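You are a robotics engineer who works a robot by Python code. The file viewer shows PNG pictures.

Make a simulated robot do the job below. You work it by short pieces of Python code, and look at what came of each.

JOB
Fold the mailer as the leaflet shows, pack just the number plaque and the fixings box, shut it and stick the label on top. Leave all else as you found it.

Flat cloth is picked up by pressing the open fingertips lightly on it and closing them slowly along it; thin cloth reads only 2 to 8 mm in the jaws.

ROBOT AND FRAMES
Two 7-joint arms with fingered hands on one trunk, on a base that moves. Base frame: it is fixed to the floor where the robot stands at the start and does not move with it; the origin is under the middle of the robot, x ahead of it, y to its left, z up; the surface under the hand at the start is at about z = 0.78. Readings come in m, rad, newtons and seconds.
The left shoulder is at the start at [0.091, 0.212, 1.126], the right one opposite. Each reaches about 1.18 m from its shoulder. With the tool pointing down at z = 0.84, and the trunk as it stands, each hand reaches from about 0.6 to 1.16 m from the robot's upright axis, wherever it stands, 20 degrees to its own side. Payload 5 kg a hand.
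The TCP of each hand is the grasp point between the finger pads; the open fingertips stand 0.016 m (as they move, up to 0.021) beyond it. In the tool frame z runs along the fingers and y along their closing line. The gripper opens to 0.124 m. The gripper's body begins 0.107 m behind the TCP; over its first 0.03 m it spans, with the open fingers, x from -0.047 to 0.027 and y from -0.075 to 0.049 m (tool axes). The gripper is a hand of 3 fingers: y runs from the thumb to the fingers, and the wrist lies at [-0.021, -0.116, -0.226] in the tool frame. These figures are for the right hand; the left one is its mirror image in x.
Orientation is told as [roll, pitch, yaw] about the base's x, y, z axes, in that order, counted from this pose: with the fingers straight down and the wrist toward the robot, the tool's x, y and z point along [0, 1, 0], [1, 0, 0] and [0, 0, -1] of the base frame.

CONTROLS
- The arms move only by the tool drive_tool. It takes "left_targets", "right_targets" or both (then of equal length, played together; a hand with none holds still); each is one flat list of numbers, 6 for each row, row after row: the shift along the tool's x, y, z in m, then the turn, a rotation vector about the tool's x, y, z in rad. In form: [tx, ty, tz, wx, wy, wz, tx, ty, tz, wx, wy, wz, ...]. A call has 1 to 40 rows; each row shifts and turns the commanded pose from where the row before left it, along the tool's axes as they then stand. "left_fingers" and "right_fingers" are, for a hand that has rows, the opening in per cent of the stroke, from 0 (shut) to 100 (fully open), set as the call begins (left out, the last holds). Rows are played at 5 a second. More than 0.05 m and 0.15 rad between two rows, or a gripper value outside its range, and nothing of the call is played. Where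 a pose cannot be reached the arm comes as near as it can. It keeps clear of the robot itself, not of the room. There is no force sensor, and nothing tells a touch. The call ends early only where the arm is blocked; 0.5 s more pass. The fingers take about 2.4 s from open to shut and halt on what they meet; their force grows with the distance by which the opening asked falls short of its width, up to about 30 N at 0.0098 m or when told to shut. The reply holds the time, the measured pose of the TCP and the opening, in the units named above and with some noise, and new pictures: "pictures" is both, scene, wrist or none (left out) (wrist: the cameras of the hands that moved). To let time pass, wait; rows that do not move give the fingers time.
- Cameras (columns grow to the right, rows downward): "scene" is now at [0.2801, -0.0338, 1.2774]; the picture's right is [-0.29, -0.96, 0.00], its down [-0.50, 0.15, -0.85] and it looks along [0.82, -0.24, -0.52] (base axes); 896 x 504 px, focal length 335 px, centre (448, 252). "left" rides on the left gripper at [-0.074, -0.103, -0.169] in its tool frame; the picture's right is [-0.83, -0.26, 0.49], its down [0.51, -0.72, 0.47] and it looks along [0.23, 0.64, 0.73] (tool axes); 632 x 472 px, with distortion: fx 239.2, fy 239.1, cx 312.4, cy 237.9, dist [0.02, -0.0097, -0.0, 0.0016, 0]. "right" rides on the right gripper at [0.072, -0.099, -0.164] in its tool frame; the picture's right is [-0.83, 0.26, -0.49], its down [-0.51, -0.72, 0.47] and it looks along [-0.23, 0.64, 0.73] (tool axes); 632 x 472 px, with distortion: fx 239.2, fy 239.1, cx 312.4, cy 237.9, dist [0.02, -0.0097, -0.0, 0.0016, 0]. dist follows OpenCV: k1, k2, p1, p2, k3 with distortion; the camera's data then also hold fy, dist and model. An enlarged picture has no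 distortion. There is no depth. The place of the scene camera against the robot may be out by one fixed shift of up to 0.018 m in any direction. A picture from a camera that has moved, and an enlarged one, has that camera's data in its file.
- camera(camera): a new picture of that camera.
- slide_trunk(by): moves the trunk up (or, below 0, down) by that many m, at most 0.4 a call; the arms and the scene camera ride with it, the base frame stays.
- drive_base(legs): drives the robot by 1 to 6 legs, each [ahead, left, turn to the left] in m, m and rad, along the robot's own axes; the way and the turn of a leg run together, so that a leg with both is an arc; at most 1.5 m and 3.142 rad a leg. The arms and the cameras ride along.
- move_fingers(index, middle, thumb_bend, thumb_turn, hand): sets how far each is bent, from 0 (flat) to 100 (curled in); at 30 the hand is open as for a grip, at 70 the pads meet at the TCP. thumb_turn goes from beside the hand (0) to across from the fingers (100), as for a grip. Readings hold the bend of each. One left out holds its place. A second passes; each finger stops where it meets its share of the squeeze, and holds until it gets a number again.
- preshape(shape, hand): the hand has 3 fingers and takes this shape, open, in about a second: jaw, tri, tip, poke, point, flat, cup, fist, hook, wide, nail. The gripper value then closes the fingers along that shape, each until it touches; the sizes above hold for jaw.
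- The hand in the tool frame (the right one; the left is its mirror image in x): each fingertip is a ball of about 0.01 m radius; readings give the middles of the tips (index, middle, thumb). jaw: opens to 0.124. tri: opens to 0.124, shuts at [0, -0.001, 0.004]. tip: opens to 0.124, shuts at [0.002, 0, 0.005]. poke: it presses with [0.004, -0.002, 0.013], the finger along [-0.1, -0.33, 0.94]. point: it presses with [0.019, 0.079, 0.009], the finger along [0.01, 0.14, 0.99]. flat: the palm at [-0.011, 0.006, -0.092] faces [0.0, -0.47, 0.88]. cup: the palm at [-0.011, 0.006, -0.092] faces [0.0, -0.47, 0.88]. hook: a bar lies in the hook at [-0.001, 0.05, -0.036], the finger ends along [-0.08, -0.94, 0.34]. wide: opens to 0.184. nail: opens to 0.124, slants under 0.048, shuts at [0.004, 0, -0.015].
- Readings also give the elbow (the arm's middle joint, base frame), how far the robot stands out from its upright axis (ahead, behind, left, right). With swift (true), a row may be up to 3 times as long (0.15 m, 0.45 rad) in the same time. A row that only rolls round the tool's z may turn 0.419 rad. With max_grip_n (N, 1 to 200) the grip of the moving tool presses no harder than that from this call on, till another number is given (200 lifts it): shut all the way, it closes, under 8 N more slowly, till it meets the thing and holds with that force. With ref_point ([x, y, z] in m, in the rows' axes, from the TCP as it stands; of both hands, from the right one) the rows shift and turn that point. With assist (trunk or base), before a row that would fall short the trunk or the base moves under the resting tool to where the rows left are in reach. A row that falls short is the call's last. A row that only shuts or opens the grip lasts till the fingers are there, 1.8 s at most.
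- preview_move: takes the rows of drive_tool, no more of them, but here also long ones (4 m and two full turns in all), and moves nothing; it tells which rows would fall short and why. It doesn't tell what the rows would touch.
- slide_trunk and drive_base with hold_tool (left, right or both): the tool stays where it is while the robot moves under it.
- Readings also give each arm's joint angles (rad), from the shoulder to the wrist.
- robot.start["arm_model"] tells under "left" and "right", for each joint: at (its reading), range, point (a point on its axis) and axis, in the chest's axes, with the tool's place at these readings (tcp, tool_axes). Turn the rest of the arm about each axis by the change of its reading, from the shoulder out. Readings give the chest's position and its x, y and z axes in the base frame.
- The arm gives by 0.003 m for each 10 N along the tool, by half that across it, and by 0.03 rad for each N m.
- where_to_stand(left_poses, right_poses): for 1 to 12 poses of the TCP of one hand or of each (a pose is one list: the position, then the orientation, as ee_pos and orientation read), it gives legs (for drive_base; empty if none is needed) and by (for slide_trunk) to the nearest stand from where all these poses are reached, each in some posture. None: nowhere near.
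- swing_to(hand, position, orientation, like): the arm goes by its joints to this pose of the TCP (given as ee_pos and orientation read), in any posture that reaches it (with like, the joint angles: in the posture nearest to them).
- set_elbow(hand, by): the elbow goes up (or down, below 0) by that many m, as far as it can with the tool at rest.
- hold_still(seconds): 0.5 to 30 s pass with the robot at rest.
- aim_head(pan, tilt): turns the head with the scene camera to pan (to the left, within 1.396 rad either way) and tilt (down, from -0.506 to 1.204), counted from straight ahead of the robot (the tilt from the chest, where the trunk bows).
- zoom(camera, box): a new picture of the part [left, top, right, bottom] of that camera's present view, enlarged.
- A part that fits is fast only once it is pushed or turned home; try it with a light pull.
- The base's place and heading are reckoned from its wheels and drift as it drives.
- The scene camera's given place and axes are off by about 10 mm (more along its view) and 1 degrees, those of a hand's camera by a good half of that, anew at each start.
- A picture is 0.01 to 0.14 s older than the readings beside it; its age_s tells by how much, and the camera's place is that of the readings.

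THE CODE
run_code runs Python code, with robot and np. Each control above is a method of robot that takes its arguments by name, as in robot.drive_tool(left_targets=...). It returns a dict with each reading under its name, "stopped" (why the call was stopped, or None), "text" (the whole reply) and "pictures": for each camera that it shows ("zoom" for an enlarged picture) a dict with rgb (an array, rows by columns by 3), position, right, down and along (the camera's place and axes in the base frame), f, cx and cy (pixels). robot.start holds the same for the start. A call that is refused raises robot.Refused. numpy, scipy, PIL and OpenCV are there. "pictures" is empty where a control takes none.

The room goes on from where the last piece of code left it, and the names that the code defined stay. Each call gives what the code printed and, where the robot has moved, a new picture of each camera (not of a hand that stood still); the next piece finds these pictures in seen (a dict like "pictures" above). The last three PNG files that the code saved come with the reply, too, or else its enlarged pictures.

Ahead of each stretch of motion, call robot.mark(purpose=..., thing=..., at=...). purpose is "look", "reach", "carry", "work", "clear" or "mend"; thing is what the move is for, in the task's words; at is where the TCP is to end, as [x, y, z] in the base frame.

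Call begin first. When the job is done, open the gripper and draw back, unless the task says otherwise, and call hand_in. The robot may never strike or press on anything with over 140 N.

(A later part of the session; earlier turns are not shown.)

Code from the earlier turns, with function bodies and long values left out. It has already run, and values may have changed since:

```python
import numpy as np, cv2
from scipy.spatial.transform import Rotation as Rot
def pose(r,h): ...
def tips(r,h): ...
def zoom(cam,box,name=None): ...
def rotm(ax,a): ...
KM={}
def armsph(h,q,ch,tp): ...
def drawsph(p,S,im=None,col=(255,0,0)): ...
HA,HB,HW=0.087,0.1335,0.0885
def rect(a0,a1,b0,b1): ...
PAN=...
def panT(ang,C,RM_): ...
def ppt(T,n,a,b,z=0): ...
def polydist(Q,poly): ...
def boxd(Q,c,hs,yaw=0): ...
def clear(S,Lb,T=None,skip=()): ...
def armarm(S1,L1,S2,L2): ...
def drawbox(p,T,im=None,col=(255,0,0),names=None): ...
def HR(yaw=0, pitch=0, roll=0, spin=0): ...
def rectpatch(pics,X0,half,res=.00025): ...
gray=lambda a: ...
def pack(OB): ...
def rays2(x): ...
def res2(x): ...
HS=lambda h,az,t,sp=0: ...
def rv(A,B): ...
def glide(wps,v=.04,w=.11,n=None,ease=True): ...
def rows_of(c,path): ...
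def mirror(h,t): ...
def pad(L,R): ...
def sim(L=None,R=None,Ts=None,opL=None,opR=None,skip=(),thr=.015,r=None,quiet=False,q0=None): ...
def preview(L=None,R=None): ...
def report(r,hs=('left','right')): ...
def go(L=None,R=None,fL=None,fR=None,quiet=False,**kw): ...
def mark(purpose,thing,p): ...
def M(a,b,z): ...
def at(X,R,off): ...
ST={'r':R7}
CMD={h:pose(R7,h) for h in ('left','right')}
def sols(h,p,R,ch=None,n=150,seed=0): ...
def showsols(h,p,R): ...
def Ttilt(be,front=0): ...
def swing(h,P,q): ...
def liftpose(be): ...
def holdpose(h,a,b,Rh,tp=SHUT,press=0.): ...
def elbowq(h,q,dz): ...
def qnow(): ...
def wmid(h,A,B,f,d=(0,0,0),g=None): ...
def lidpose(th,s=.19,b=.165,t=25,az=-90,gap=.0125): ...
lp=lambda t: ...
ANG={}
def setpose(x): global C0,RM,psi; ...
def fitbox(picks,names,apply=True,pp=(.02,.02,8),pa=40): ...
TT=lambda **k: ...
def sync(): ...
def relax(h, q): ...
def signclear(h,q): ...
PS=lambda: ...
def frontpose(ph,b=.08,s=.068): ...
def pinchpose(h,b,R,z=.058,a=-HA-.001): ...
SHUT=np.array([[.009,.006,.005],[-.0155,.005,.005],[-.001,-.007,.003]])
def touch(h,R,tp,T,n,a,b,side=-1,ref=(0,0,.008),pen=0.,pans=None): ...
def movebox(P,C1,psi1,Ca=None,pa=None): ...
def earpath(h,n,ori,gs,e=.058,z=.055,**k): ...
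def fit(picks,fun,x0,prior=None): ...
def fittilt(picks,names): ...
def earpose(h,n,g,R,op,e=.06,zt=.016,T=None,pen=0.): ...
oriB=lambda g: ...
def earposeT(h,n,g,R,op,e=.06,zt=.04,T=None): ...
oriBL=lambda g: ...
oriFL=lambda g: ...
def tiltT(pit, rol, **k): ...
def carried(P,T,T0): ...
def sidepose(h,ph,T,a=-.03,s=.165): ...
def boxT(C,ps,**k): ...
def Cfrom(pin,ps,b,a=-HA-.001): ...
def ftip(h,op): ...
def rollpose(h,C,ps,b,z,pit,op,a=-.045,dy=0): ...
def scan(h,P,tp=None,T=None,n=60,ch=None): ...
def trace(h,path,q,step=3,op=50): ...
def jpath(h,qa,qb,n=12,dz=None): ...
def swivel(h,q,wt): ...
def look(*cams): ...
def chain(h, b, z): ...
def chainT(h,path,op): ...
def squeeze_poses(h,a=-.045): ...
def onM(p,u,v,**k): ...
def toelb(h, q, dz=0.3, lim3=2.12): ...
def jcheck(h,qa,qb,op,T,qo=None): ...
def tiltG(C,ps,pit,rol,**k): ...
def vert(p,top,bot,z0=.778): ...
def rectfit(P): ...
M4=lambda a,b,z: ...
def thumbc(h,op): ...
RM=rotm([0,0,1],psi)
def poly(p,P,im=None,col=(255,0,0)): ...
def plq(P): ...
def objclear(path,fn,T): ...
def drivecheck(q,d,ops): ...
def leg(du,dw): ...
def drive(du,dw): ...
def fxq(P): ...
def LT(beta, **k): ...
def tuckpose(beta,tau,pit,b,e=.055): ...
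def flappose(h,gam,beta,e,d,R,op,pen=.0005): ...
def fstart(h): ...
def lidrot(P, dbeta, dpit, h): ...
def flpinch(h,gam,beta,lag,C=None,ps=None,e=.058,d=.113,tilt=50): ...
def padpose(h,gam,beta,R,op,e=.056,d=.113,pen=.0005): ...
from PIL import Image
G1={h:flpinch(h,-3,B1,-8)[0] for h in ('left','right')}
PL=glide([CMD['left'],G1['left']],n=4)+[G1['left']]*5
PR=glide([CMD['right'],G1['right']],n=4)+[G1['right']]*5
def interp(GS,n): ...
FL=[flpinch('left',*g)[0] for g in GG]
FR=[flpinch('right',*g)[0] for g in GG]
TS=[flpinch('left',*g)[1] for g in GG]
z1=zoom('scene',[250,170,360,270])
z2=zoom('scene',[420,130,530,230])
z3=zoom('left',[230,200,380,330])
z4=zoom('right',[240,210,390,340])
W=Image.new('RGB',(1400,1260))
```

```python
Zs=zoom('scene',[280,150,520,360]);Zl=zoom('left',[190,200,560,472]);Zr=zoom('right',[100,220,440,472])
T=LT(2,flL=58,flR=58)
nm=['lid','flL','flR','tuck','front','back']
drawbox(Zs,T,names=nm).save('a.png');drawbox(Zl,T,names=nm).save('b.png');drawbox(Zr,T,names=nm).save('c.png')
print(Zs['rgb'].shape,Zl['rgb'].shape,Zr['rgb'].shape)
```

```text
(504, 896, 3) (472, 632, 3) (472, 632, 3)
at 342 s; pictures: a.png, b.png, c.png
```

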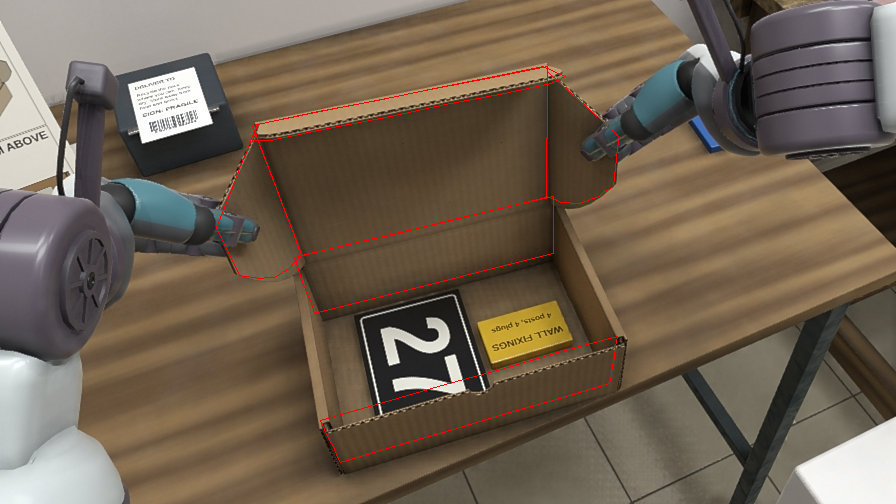

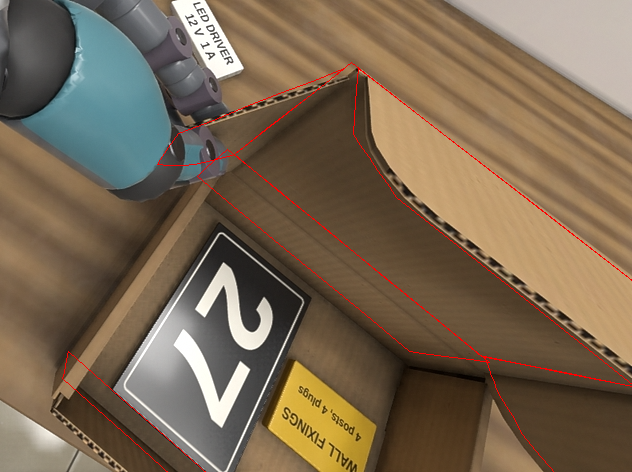

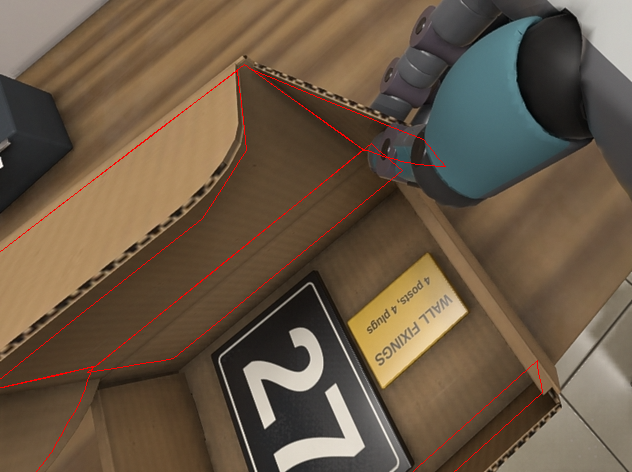

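```python
ims=[Image.fromarray(z['rgb']).resize((z['rgb'].shape[1]*2,z['rgb'].shape[0]*2),Image.LANCZOS) for z in (Zs,Zl,Zr)]
for im,n in zip(ims,'abc'): im.save(n+'.png')
```

```text
at 342 s; pictures: a.png, b.png, c.png
```

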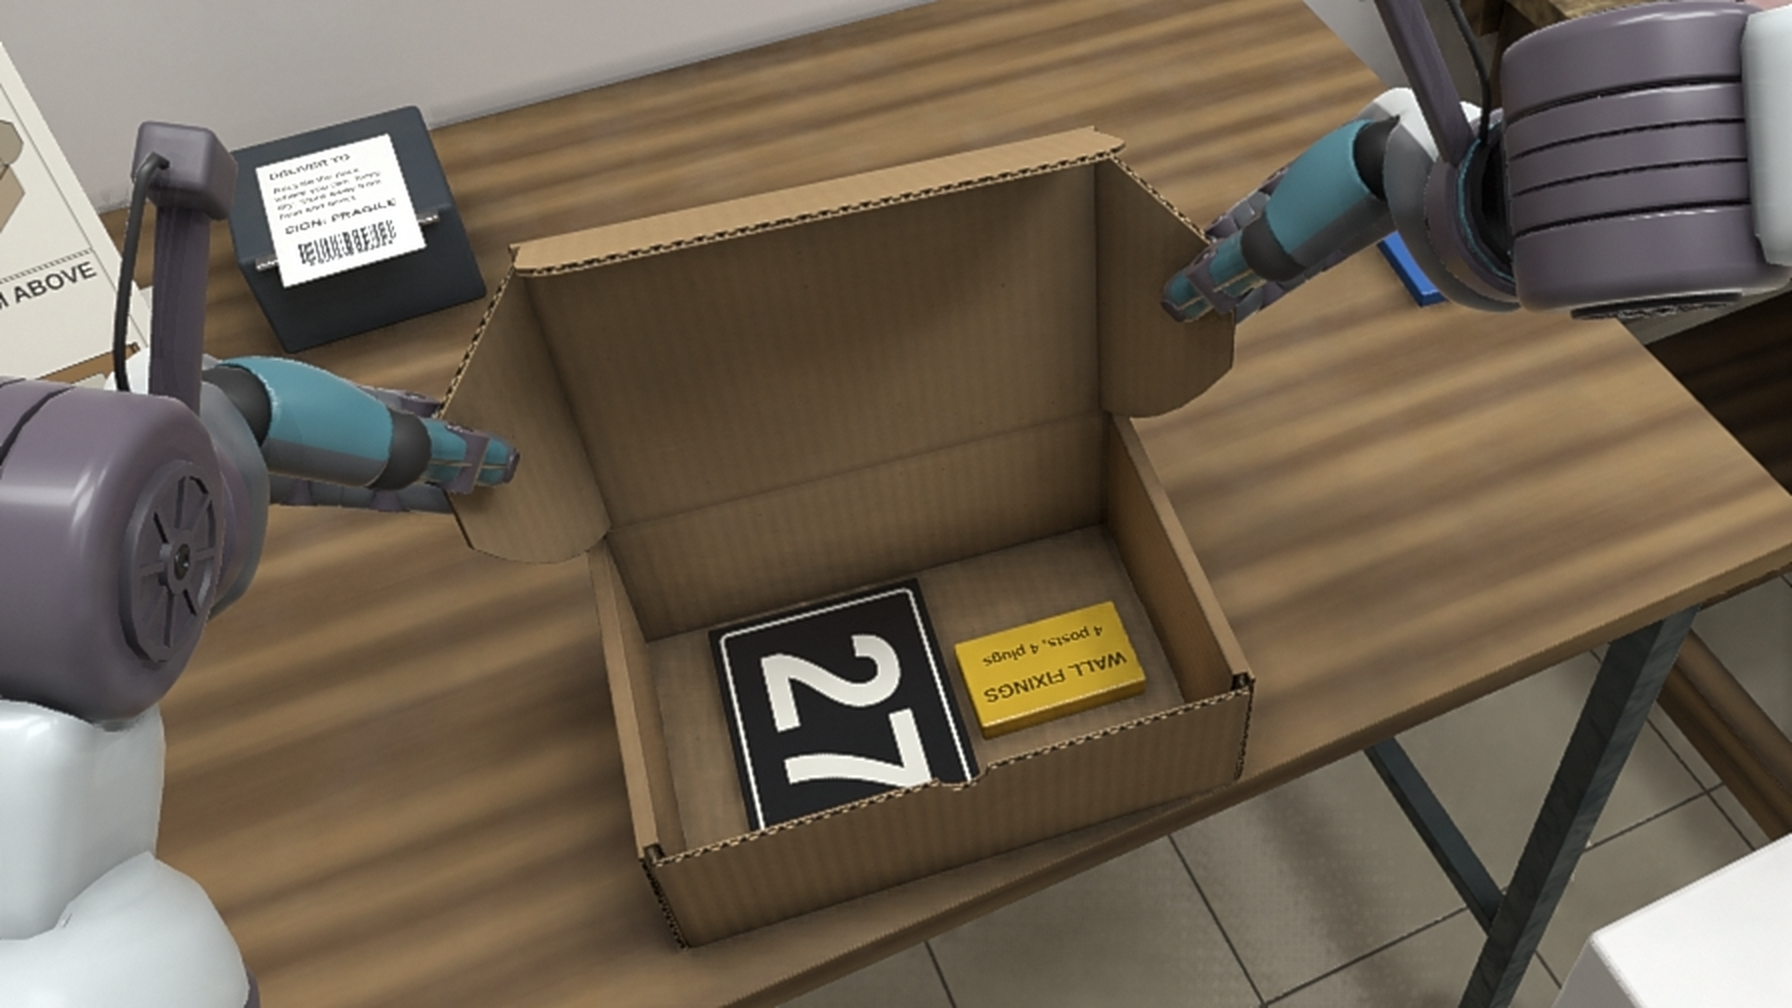

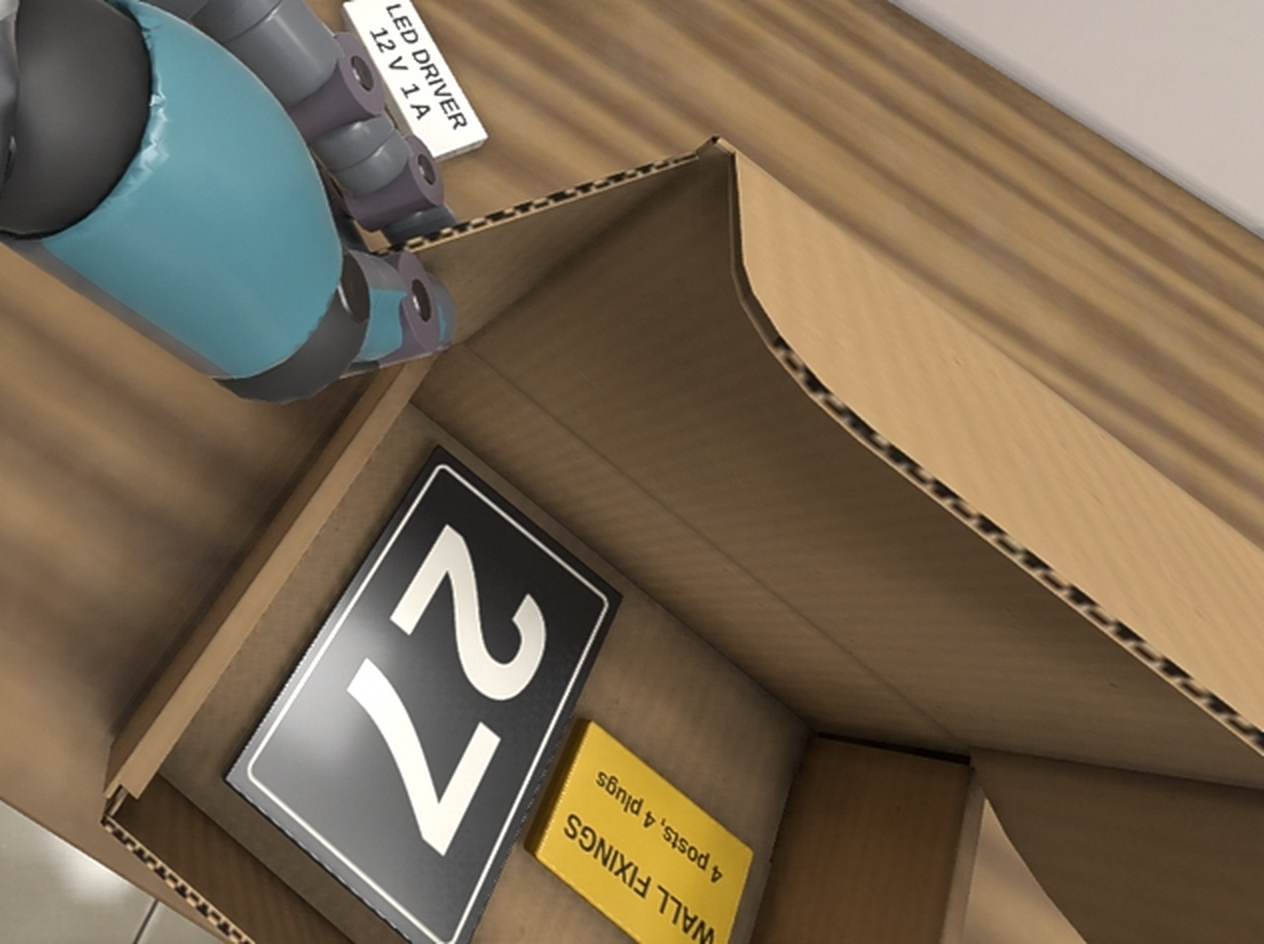

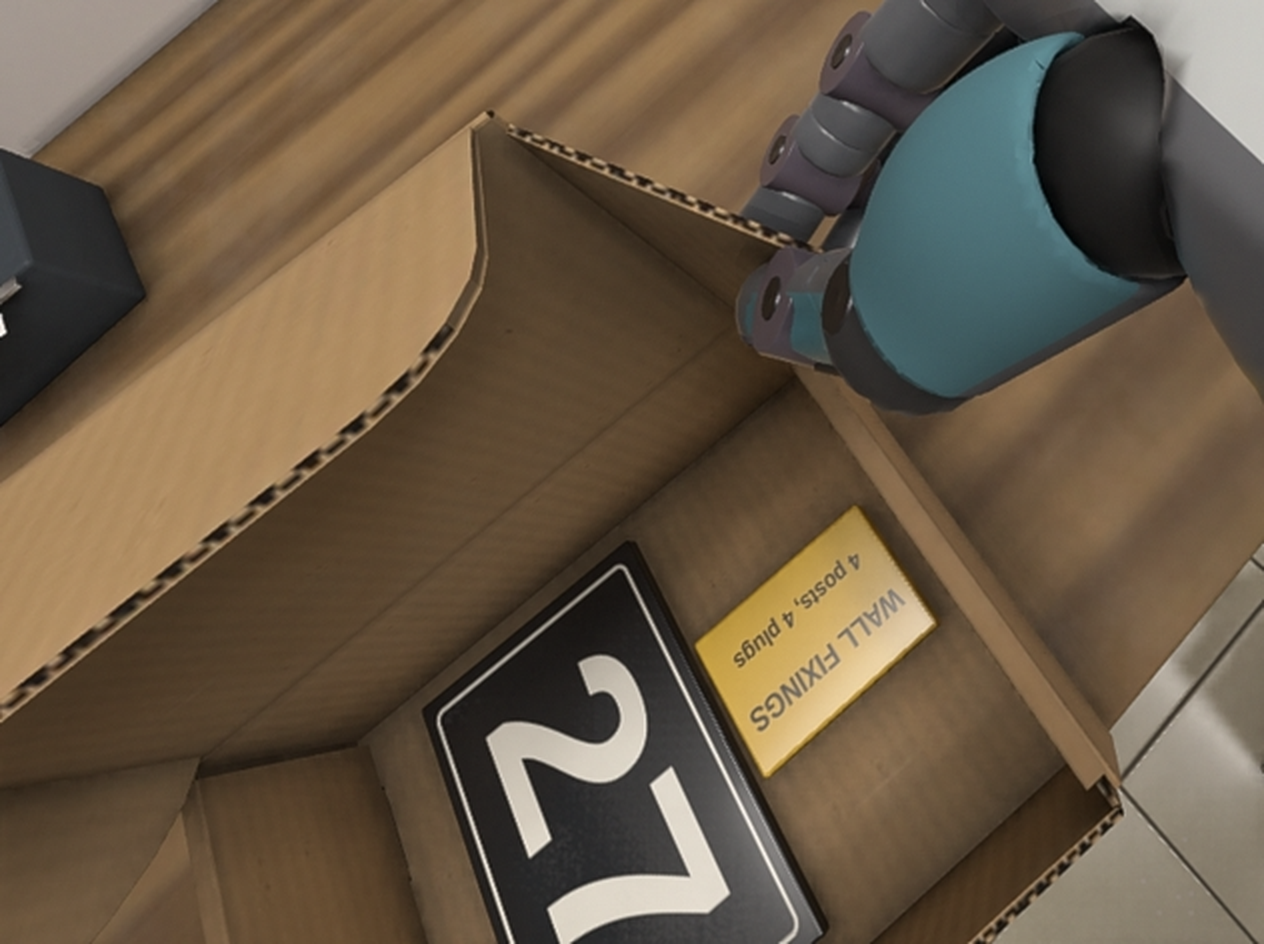

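```python
ANG.update(flL=58,flR=58,lid=0)
h2=lambda p,u,v,*k:(p,u/2,v/2)+k
picks=[h2(Zs,656,862,'front',-HA-HW,.1305),h2(Zs,1249,685,'front',-HA-HW,-.1305),h2(Zs,690,946,'front',-HA,.1305),h2(Zs,1239,779,'front',-HA,-.1305),
 h2(Zs,515,249,'lid',.345,.1233),h2(Zs,1092,131,'lid',.345,-.1233),h2(Zs,443,412,'flL',.311,.203),h2(Zs,471,545,'flL',.249,.203),h2(Zs,1231,365,'flR',.249,-.203),
 h2(Zl,110,818,'front',-HA-HW,.1305),h2(Zl,717,143,'lid',.345,.1233),h2(Zr,1118,811,'front',-HA-HW,-.1305),h2(Zr,491,117,'lid',.345,-.1233),
 h2(Zs,610,529,'lid',HA+HW,.1233),h2(Zs,1103,410,'lid',HA+HW,-.1233),h2(Zl,970,750,'lid',HA+HW,-.1233),h2(Zr,200,757,'lid',HA+HW,.1233)]
fitbox(picks,['lid','flL','flR'])
T=TT();print('beta',ANG['lid']+ANG['back']-90)
for h in ('left','right'):
    p,R=pose(ST['r'],h);n='fl'+h[0].upper();t=tips(ST['r'],h)
    print(h,np.round((t-T[n][1])@T[n][0]-[HA+HW,(.1233 if h=='left' else -.1233),0],4))
drawbox(Zs,T,names=nm).save('a.png')
```

```text
fit [-0.0107 -0.003   0.4198 -1.2223 53.2437 59.6573] res mm [ 0.5  1.4  2.1  2.2  2.   3.8 13.4  1.1  2.8  2.3  3.8  1.   1.7  1.2  1.3  2.5  2. ]
C0 [0.8036 1.2051 0.7798] psi -2.6 {'back': 88.5, 'lid': -1.2, 'front': 86.8, 'flL': 53.2, 'efR': 90, 'ebR': 90, 'flR': 59.7, 'efL': 90, 'ebL': 90, 'outL': 90, 'strL': 90, 'innL': 90, 'outR': 90, 'strR': 90, 'innR': 90, 'tuck': 58.9}
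beta -2.700000000000003
left [[ 0.1154  0.0538 -0.0053]
 [ 0.0998  0.0726 -0.0052]
 [ 0.1153  0.0641  0.0129]]
right [[ 0.117  -0.0525 -0.006 ]
 [ 0.1013 -0.0694 -0.0084]
 [ 0.1163 -0.0626  0.0102]]
at 342 s; pictures: a.png
```

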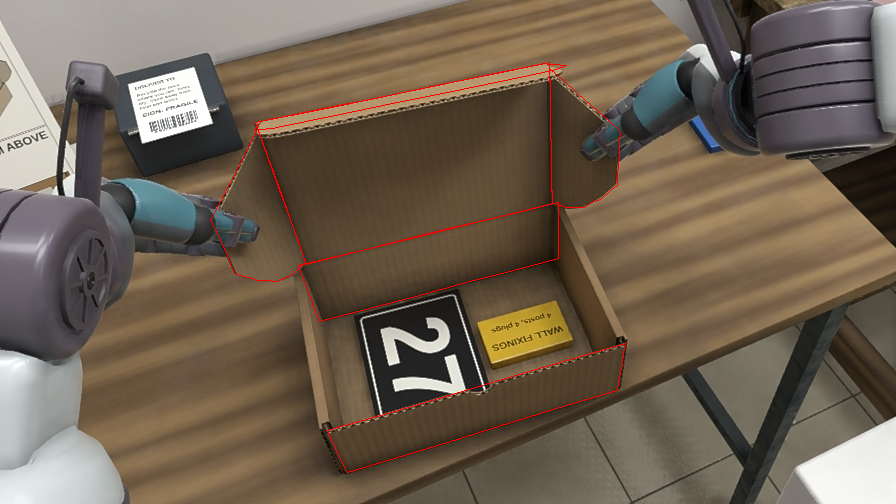

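```python
PAN['lid']=PAN['lid'][:3]+(rect(HA+HW,.3435,-.1233,.1233),)
Re=CMD['right'][1]
# where the left pinch really is, in flap coordinates (as commanded by flpinch: e,d)
def Lpose(g,b,lag,dz=-.003,da=0.):
    (p,R),T=flpinch('left',g,b,lag,e=.062,d=.112);return (p+[0,0,dz]+RM@[da,0,0],R)
def Rpose(g,b,rot,op=30,dz=-.003,da=0.,e=.056,d=.113):
    R=rotm(RM@[0,-1,0],np.radians(rot))@Re
    (p,R),T=padpose('right',g,b,R,op,e=e,d=d);return (p+[0,0,dz]+RM@[da,0,0],R)
print('now',CMD['left'][0],Lpose(60,-2.7,24)[0],np.degrees(rv(CMD['left'][1],Lpose(60,-2.7,24)[1])))
print('now',CMD['right'][0],Rpose(64,-2.7,0,0)[0],Rpose(64,-2.7,0,30)[0],ST['fc'])
for g,b,lag,rot in [(75,0,25,0),(90,2,25,0),(101,5,26,0),(101,15,26,2),(101,28,26,6),(101,41,26,10)]:
    L=Lpose(g,b,lag);R=Rpose(g,b,rot);print(g,b,np.round(L[0],3),np.round(R[0],3),ST['fc'])
    q=sim(glide([CMD['left'],L]),glide([CMD['right'],R]),None,SHUT,30,quiet=True)
    sim([L],[R],LT(b,flL=g,flR=g),SHUT,30,q0=q,thr=.012)
```

```text
now [0.8552 1.3605 0.9829] [0.8507 1.3613 0.9832] [ 2.7622  3.6499 -1.9059]
now [0.8391 1.0521 0.9829] [0.8388 1.0488 0.9911] [0.8272 1.0619 0.9964] (np.float64(0.0115), 0)
75 0 [0.837 1.347 0.981] [0.817 1.07  0.994] (np.float64(0.013), 0)
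left rows 1 ik err 0.0001 limit margin 0.28 max step 0.00 q [ 0.43 -0.02 -0.18  2.23 -0.22 -1.69  1.57] elbow [0.35 1.5  0.87]
right rows 1 ik err 0.0000 limit margin 0.35 max step 0.00 q [ 1.86  1.06 -1.97  2.17  0.55 -0.88  2.61] elbow [0.39 0.68 1.32]
L/thumb/flL -9@0; L/tip/flL -8@0; R/tip/flR -1@0; L/fing/flL -0@0; R/fing/flR 7@0
90 2 [0.83  1.33  0.978] [0.808 1.083 0.992] (np.float64(0.015), 0)
left rows 1 ik err 0.0001 limit margin 0.29 max step 0.00 q [ 0.42 -0.06 -0.31  2.21 -0.5  -1.72  1.83] elbow [0.34 1.48 0.87]
right rows 1 ik err 0.0001 limit margin 0.32 max step 0.00 q [ 1.79  1.06 -1.9   2.19  0.54 -0.93  2.61] elbow [0.39 0.68 1.3 ]
L/thumb/flL -9@0; L/tip/flL -8@0; R/tip/flR -1@0; L/fing/flL -0@0; R/fing/flR 7@0
101 5 [0.824 1.318 0.975] [0.801 1.093 0.989] (np.float64(0.0165), 0)
left rows 1 ik err 0.0001 limit margin 0.28 max step 0.00 q [ 0.41 -0.09 -0.39  2.17 -0.67 -1.73  2.04] elbow [0.33 1.46 0.87]
right rows 1 ik err 0.0001 limit margin 0.30 max step 0.00 q [ 1.74  1.05 -1.86  2.21  0.52 -0.96  2.61] elbow [0.39 0.68 1.29]
L/thumb/flL -10@0; L/tip/flL -8@0; R/tip/flR -1@0; L/fing/flL -0@0; R/fing/flR 8@0
101 15 [0.806 1.319 0.96 ] [0.782 1.093 0.975] (np.float64(0.017), 0)
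left rows 1 ik err 0.0001 limit margin 0.31 max step 0.00 q [ 0.3  -0.   -0.47  2.2  -0.74 -1.54  2.22] elbow [0.28 1.51 0.86]
right rows 1 ik err 0.0001 limit margin 0.27 max step 0.00 q [ 1.58  1.09 -1.74  2.25  0.41 -0.99  2.61] elbow [0.36 0.67 1.26]
L/thumb/flL -10@0; L/tip/flL -7@0; R/tip/flR -0@0; L/fing/flL 0@0; R/fing/flR 8@0; R/thumb/flR 12@0
101 28 [0.787 1.32  0.937] [0.762 1.094 0.952] (np.float64(0.017), 0)
left rows 1 ik err 0.0001 limit margin 0.35 max step 0.00 q [ 0.13  0.   -0.48  2.16 -0.95 -1.2   2.43] elbow [0.2  1.52 0.86]
right rows 1 ik err 0.0001 limit margin 0.24 max step 0.00 q [ 1.34  1.11 -1.57  2.27  0.23 -1.    2.62] elbow [0.33 0.67 1.21]
L/thumb/flL -10@0; L/tip/flL -7@0; R/tip/flR -0@0; L/fing/flL 0@0; R/fing/flR 7@0
101 41 [0.774 1.32  0.91 ] [0.748 1.094 0.925] (np.float64(0.017), 0)
left rows 1 ik err 0.0000 limit margin 0.24 max step 0.00 q [-0.01 -0.07 -0.41  2.05 -1.29 -0.86  2.76] elbow [0.14 1.5  0.87]
right rows 1 ik err 0.0000 limit margin 0.24 max step 0.00 q [ 1.07  1.11 -1.39  2.27  0.04 -0.98  2.61] elbow [0.3  0.68 1.17]
L/thumb/flL -10@0; L/tip/flL -7@0; R/tip/flR -0@0; L/fing/flL 0@0; R/thumb/tuck 7@0; R/fing/flR 7@0; L/fing/strL 11@0; L/fing/outL 12@0
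at 342 s; pictures: none, as the robot has not moved
```

```python
def Rp2(g,b,rot,op=30,dz=-.003,da=0.): return Rpose(g,b,rot,op,dz,da,e=.059,d=.108)
def Lp2(g,b,lag,dz=-.003,da=0.):
    # keep the present grip: same offset between the hand and its nominal pinch pose
    P=Lpose(g,b,lag,dz,da);return (P[0],P[1]@DL)
DL=rotm([0,1,0],np.radians(-3.6))
print(CMD['left'][0],Lp2(61,-2.7,24)[0],np.degrees(rv(CMD['left'][1],Lp2(61,-2.7,24)[1])))
print(CMD['right'][0],Rp2(65,-2.7,0,0)[0])
n=11
k=np.arange(n)+.5;sp=np.minimum(1,np.minimum(k/3.5,(n-k)/2.2));s=np.cumsum(sp)/sp.sum()
ops=[min(30,6*(i+1)) for i in range(n)]
AL=[Lp2(61+40*x,-2.7+7.7*x,24+2*x) for x in s];AR=[Rp2(65+37*x,-2.7+7.7*x,0,o) for x,o in zip(s,ops)];AT=[LT(-2.7+7.7*x,flL=61+40*x,flR=65+37*x) for x in s]
print(np.round([p for p,R in AR],4))
q=sim(AL,AR,AT,SHUT,ops,thr=.02);safe();preview(AL,AR)
bs=np.linspace(5,43,9)[1:]
BL=[Lp2(101,b,26) for b in bs];BR=[Rp2(102,b,(b-5)*.3) for b in bs];BT=[LT(b,flL=101,flR=102) for b in bs]
q2=sim(BL,BR,BT,SHUT,30,thr=.02,q0=q);preview(AL+BL,AR+BR)
print(KM['left']['lim'])
```

```text
[0.8552 1.3605 0.9829] [0.85   1.3604 0.9833] [ 2.0094 -0.2331 -2.6562]
[0.8391 1.0521 0.9829] [0.8352 1.0485 0.9863]
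[[0.8323 1.0517 0.9873]
 [0.8283 1.0556 0.988 ]
 [0.8232 1.0608 0.9886]
 [0.817  1.0672 0.9889]
 [0.8112 1.0739 0.989 ]
 [0.808  1.078  0.988 ]
 [0.8051 1.0817 0.987 ]
 [0.8024 1.086  0.9859]
 [0.8001 1.0903 0.9847]
 [0.7986 1.0932 0.9839]
 [0.7982 1.0943 0.9837]]
left rows 11 ik err 0.0001 limit margin 0.27 max step 0.14 q [ 0.39 -0.06 -0.43  2.18 -0.68 -1.69  2.12] elbow [0.33 1.48 0.86]
right rows 11 ik err 0.0001 limit margin 0.30 max step 0.04 q [ 1.71  1.05 -1.84  2.21  0.5  -0.97  2.61] elbow [0.39 0.68 1.29]
L/thumb/flL -10@10; L/tip/flL -8@9; R/thumb/flR -1@0; R/tip/flR -1@10; L/fing/flL -1@3; R/fing/flR 6@0
preview: every row is in reach
left rows 8 ik err 0.0000 limit margin 0.04 max step 0.21 q [-0.02 -0.07 -0.4   1.99 -1.45 -0.81  2.96] elbow [0.13 1.5  0.87]
right rows 8 ik err 0.0000 limit margin 0.24 max step 0.11 q [ 0.98  1.1  -1.32  2.26 -0.02 -0.97  2.61] elbow [0.29 0.68 1.15]
L/thumb/flL -10@0; L/tip/flL -8@1; R/tip/flR -1@5; L/fing/flL -0@1; L/fing/strL 5@7; L/fing/outL 5@7; L/fing/innL 7@7; R/fing/flR 7@5; R/thumb/tuck 7@7; L/fing/efL 8@7; R/thumb/flR 11@5; R/tip/strR 12@7; R/tip/outR 13@7; L/tip/strL 13@7; L/tip/innL 14@7; R/tip/innR 14@7; R/tip/efR 16@7; L/tip/outL 19@7; R/fing/strR 19@7; L/tip/efL 19@7; R/fing/outR 19@7; L/fing/front 20@7
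preview: every row is in reach
[[-1.1519  2.9671]
 [-0.4014  2.5656]
 [-2.5656  2.5656]
 [ 0.0349  2.5133]
 [-2.8623  2.8623]
 [-2.0071  2.0071]
 [-3.002   3.002 ]]
at 342 s; pictures: scene
```

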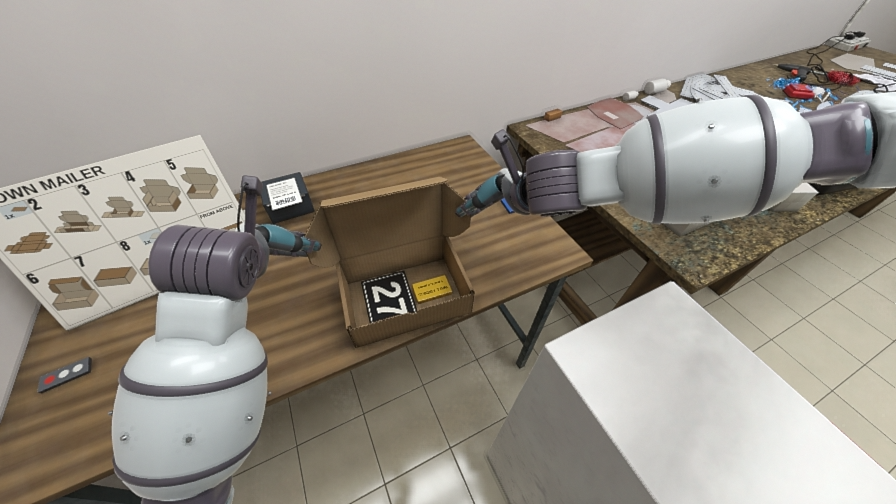

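```python
def Lp2(g,b,lag,dz=-.003,da=0.):
    (p,R),T=flpinch('left',g,b,lag,e=.058,d=.112);return (p+[0,0,dz]+RM@[da,0,0],R)
def Rp2(g,b,rot,op=30,dz=-.006,da=.003): return Rpose(g,b,rot,op,dz,da,e=.059,d=.108)
P0=Lp2(61,-2.7,24);dR=rv(P0[1],CMD['left'][1]);dp=CMD['left'][0]-P0[0];print(dp,np.degrees(dR))
AL=[]
for x in s:
    P=Lp2(61+40*x,-2.7+7.7*x,24+2*x);AL.append((P[0]+dp*(1-x),P[1]@Rot.from_rotvec(dR*(1-x)).as_matrix()))
AR=[Rp2(65+37*x,-2.7+7.7*x,0,o) for x,o in zip(s,ops)]
q=sim(AL,AR,AT,SHUT,ops,thr=.02);safe();preview(AL,AR)
mark('work','side flaps of the lid',AL[-1][0])
r=go(AL,AR,None,30)
```

```text
[ 0.0017  0.0022 -0.0002] [-2.0922 -3.3659  2.5922]
left rows 11 ik err 0.0001 limit margin 0.28 max step 0.15 q [ 0.42 -0.09 -0.39  2.17 -0.66 -1.73  2.04] elbow [0.34 1.46 0.87]
right rows 11 ik err 0.0001 limit margin 0.31 max step 0.04 q [ 1.71  1.05 -1.84  2.2   0.5  -0.96  2.61] elbow [0.39 0.68 1.28]
L/thumb/flL -11@0; L/tip/flL -8@9; R/thumb/flR -3@0; R/tip/flR -2@10; L/fing/flL -0@9; R/fing/flR 7@10
preview: every row is in reach
left pos [0.825  1.3241 0.9788] err mm [-2.9  5.4  3.8] rot [-0.7 -0.3  0.4] w 0.0 bend [70.0, 70.0, 68.0, 100.0] elbow [0.39 1.54 0.87] q [ 0.5   0.1  -0.52  2.17 -0.54 -1.86  2.22]
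   tips tool [[-8.2, 3.6, 5.8], [16.3, 8.5, 4.2], [-0.4, -13.9, 3.4]]
right pos [0.8013 1.0915 0.9825] err mm [ 0.  -2.7  1.8] rot [-0.3 -0.1  0.2] w 0.0374 bend [58.0, 58.0, 58.0, 100.0] elbow [0.4  0.69 1.31] q [ 1.83  1.03 -1.97  2.2   0.49 -0.93  2.68]
   tips tool [[8.9, 26.6, 4.7], [-15.0, 28.8, 4.4], [0.2, -30.1, 3.9]]
at 345 s; pictures: scene, right, left
```

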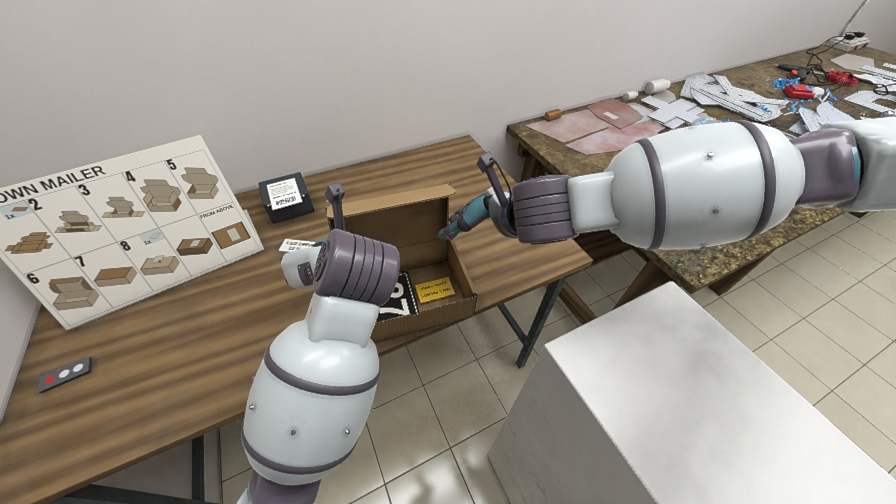

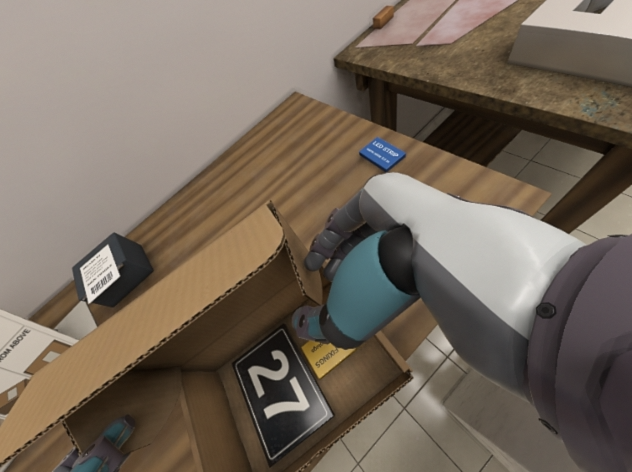

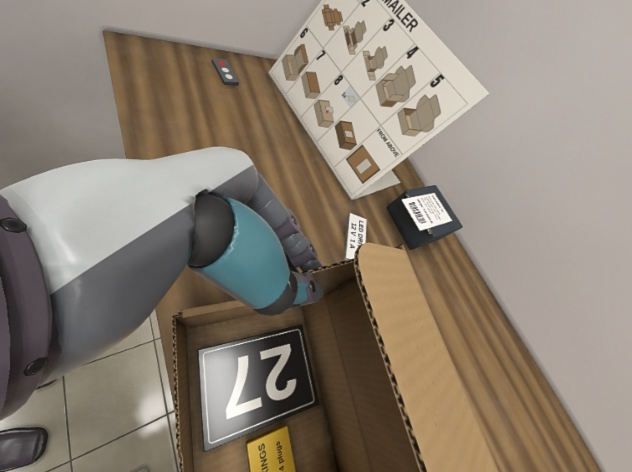

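```python
Zs=zoom('scene',[300,160,520,350]);Zl=zoom('left',[150,220,490,472]);Zr=zoom('right',[30,180,430,472])
def big(Z,T=None,names=None,k=2):
    im=Image.fromarray(Z['rgb']).resize((Z['rgb'].shape[1]*k,Z['rgb'].shape[0]*k),Image.LANCZOS)
    if T is not None:
        p=dict(Z);p['f']=Z['f']*k;p['cx']=(Z['cx']+.5)*k-.5;p['cy']=(Z['cy']+.5)*k-.5
        drawbox(p,T,im=im,names=names)
    return im
for z,n_ in zip((Zs,Zl,Zr),'abc'): big(z).save(n_+'.png')
```

```text
at 345 s; pictures: a.png, b.png, c.png
```

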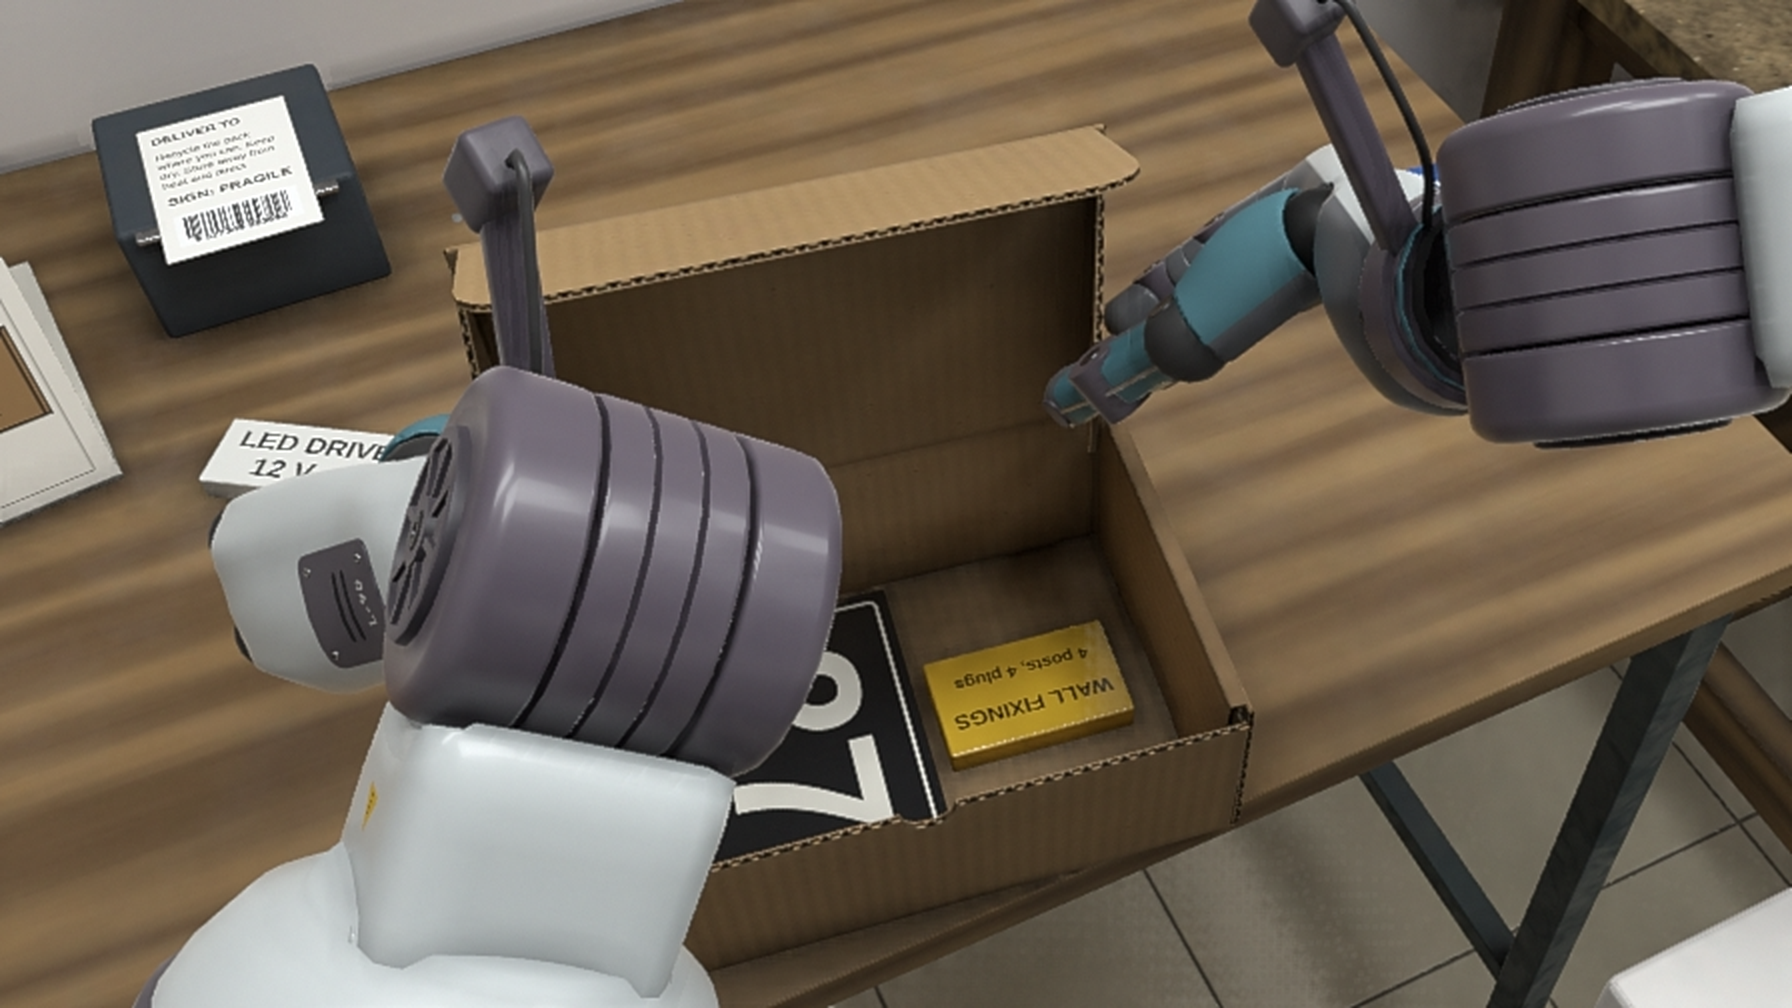

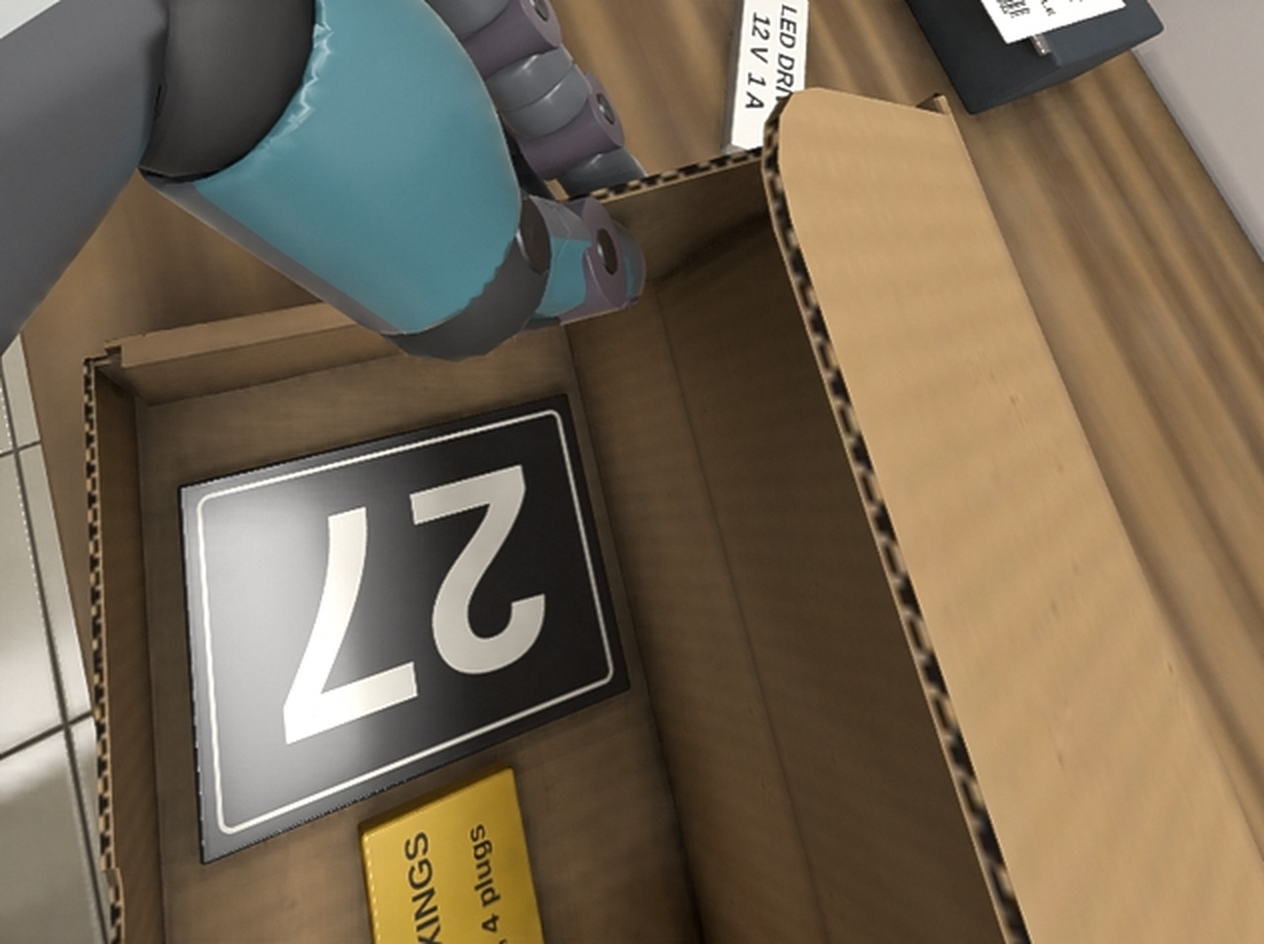

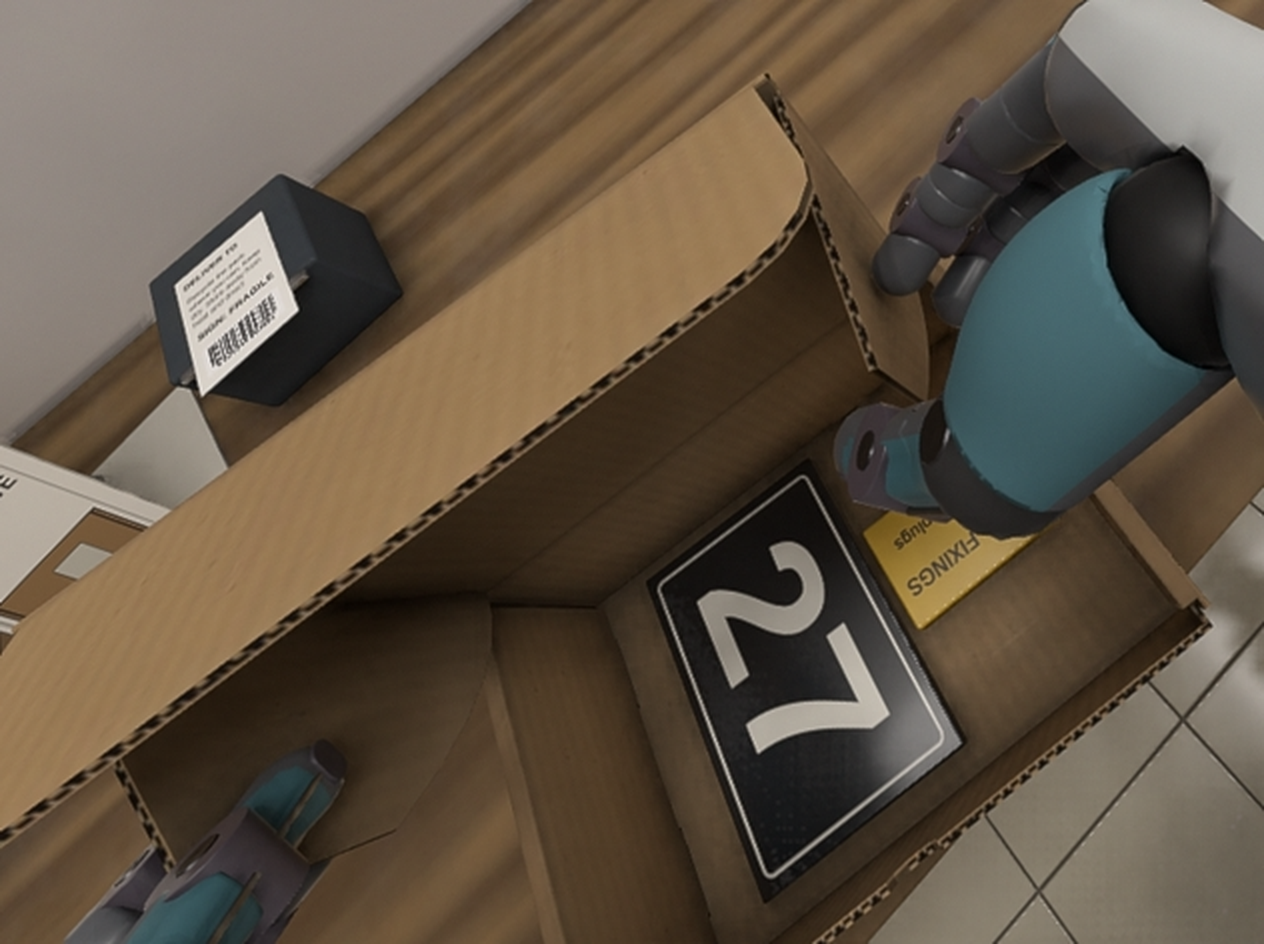

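```python
ANG.update(flL=90,flR=100,lid=5)
LD=.3435
picks=[h2(Zs,1248,722,'front',-HA-HW,-.1305),h2(Zs,1238,824,'front',-HA,-.1305),h2(Zs,447,252,'lid',LD,.1233),h2(Zs,1102,128,'lid',LD,-.1233),h2(Zs,1091,452,'flR',.249,-.203),
 h2(Zl,89,361,'front',-HA-HW,.1305),h2(Zl,942,98,'lid',LD,.1233),h2(Zr,1207,622,'front',-HA-HW,-.1305),h2(Zr,767,78,'lid',LD,-.1233),
 h2(Zr,872,370,'flR',.311,-.203),h2(Zr,492,597,'lid',HA+HW,.1233),h2(Zr,393,831,'flL',.249,.203),h2(Zr,600,607,'back',HA,.127),h2(Zl,652,287,'lid',HA+HW,.1233)]
fitbox(picks,['lid','flL','flR'])
T=TT();print('beta',ANG['lid']+ANG['back']-90)
def tipsflap():
    T=TT()
    for h in ('left','right'):
        n='fl'+h[0].upper();t=tips(ST['r'],h)
        print(h,np.round((t-T[n][1])@T[n][0]-[HA+HW,(.1233 if h=='left' else -.1233),0],4).tolist())
tipsflap()
for z,n_ in zip((Zs,Zl,Zr),'abc'): big(z,T,nm).save(n_+'.png')
```

```text
fit [ -0.0065  -0.0056  -1.4512   4.8525  92.0776 109.6535] res mm [1.9 2.3 0.8 2.7 4.1 1.4 2.3 2.  1.2 0.7 2.5 2.1 1.2 5.7]
C0 [0.7972 1.1994 0.7798] psi -4.0 {'back': 88.5, 'lid': 4.9, 'front': 86.8, 'flL': 92.1, 'efR': 90, 'ebR': 90, 'flR': 109.7, 'efL': 90, 'ebL': 90, 'outL': 90, 'strL': 90, 'innL': 90, 'outR': 90, 'strR': 90, 'innR': 90, 'tuck': 58.9}
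beta 3.4000000000000057
left [[0.1149, 0.0531, -0.008], [0.0981, 0.0715, -0.0098], [0.1169, 0.0625, 0.0088]]
right [[0.1122, -0.0444, -0.0115], [0.0967, -0.0551, -0.0265], [0.1258, -0.0972, 0.0064]]
at 345 s; pictures: a.png, b.png, c.png
```

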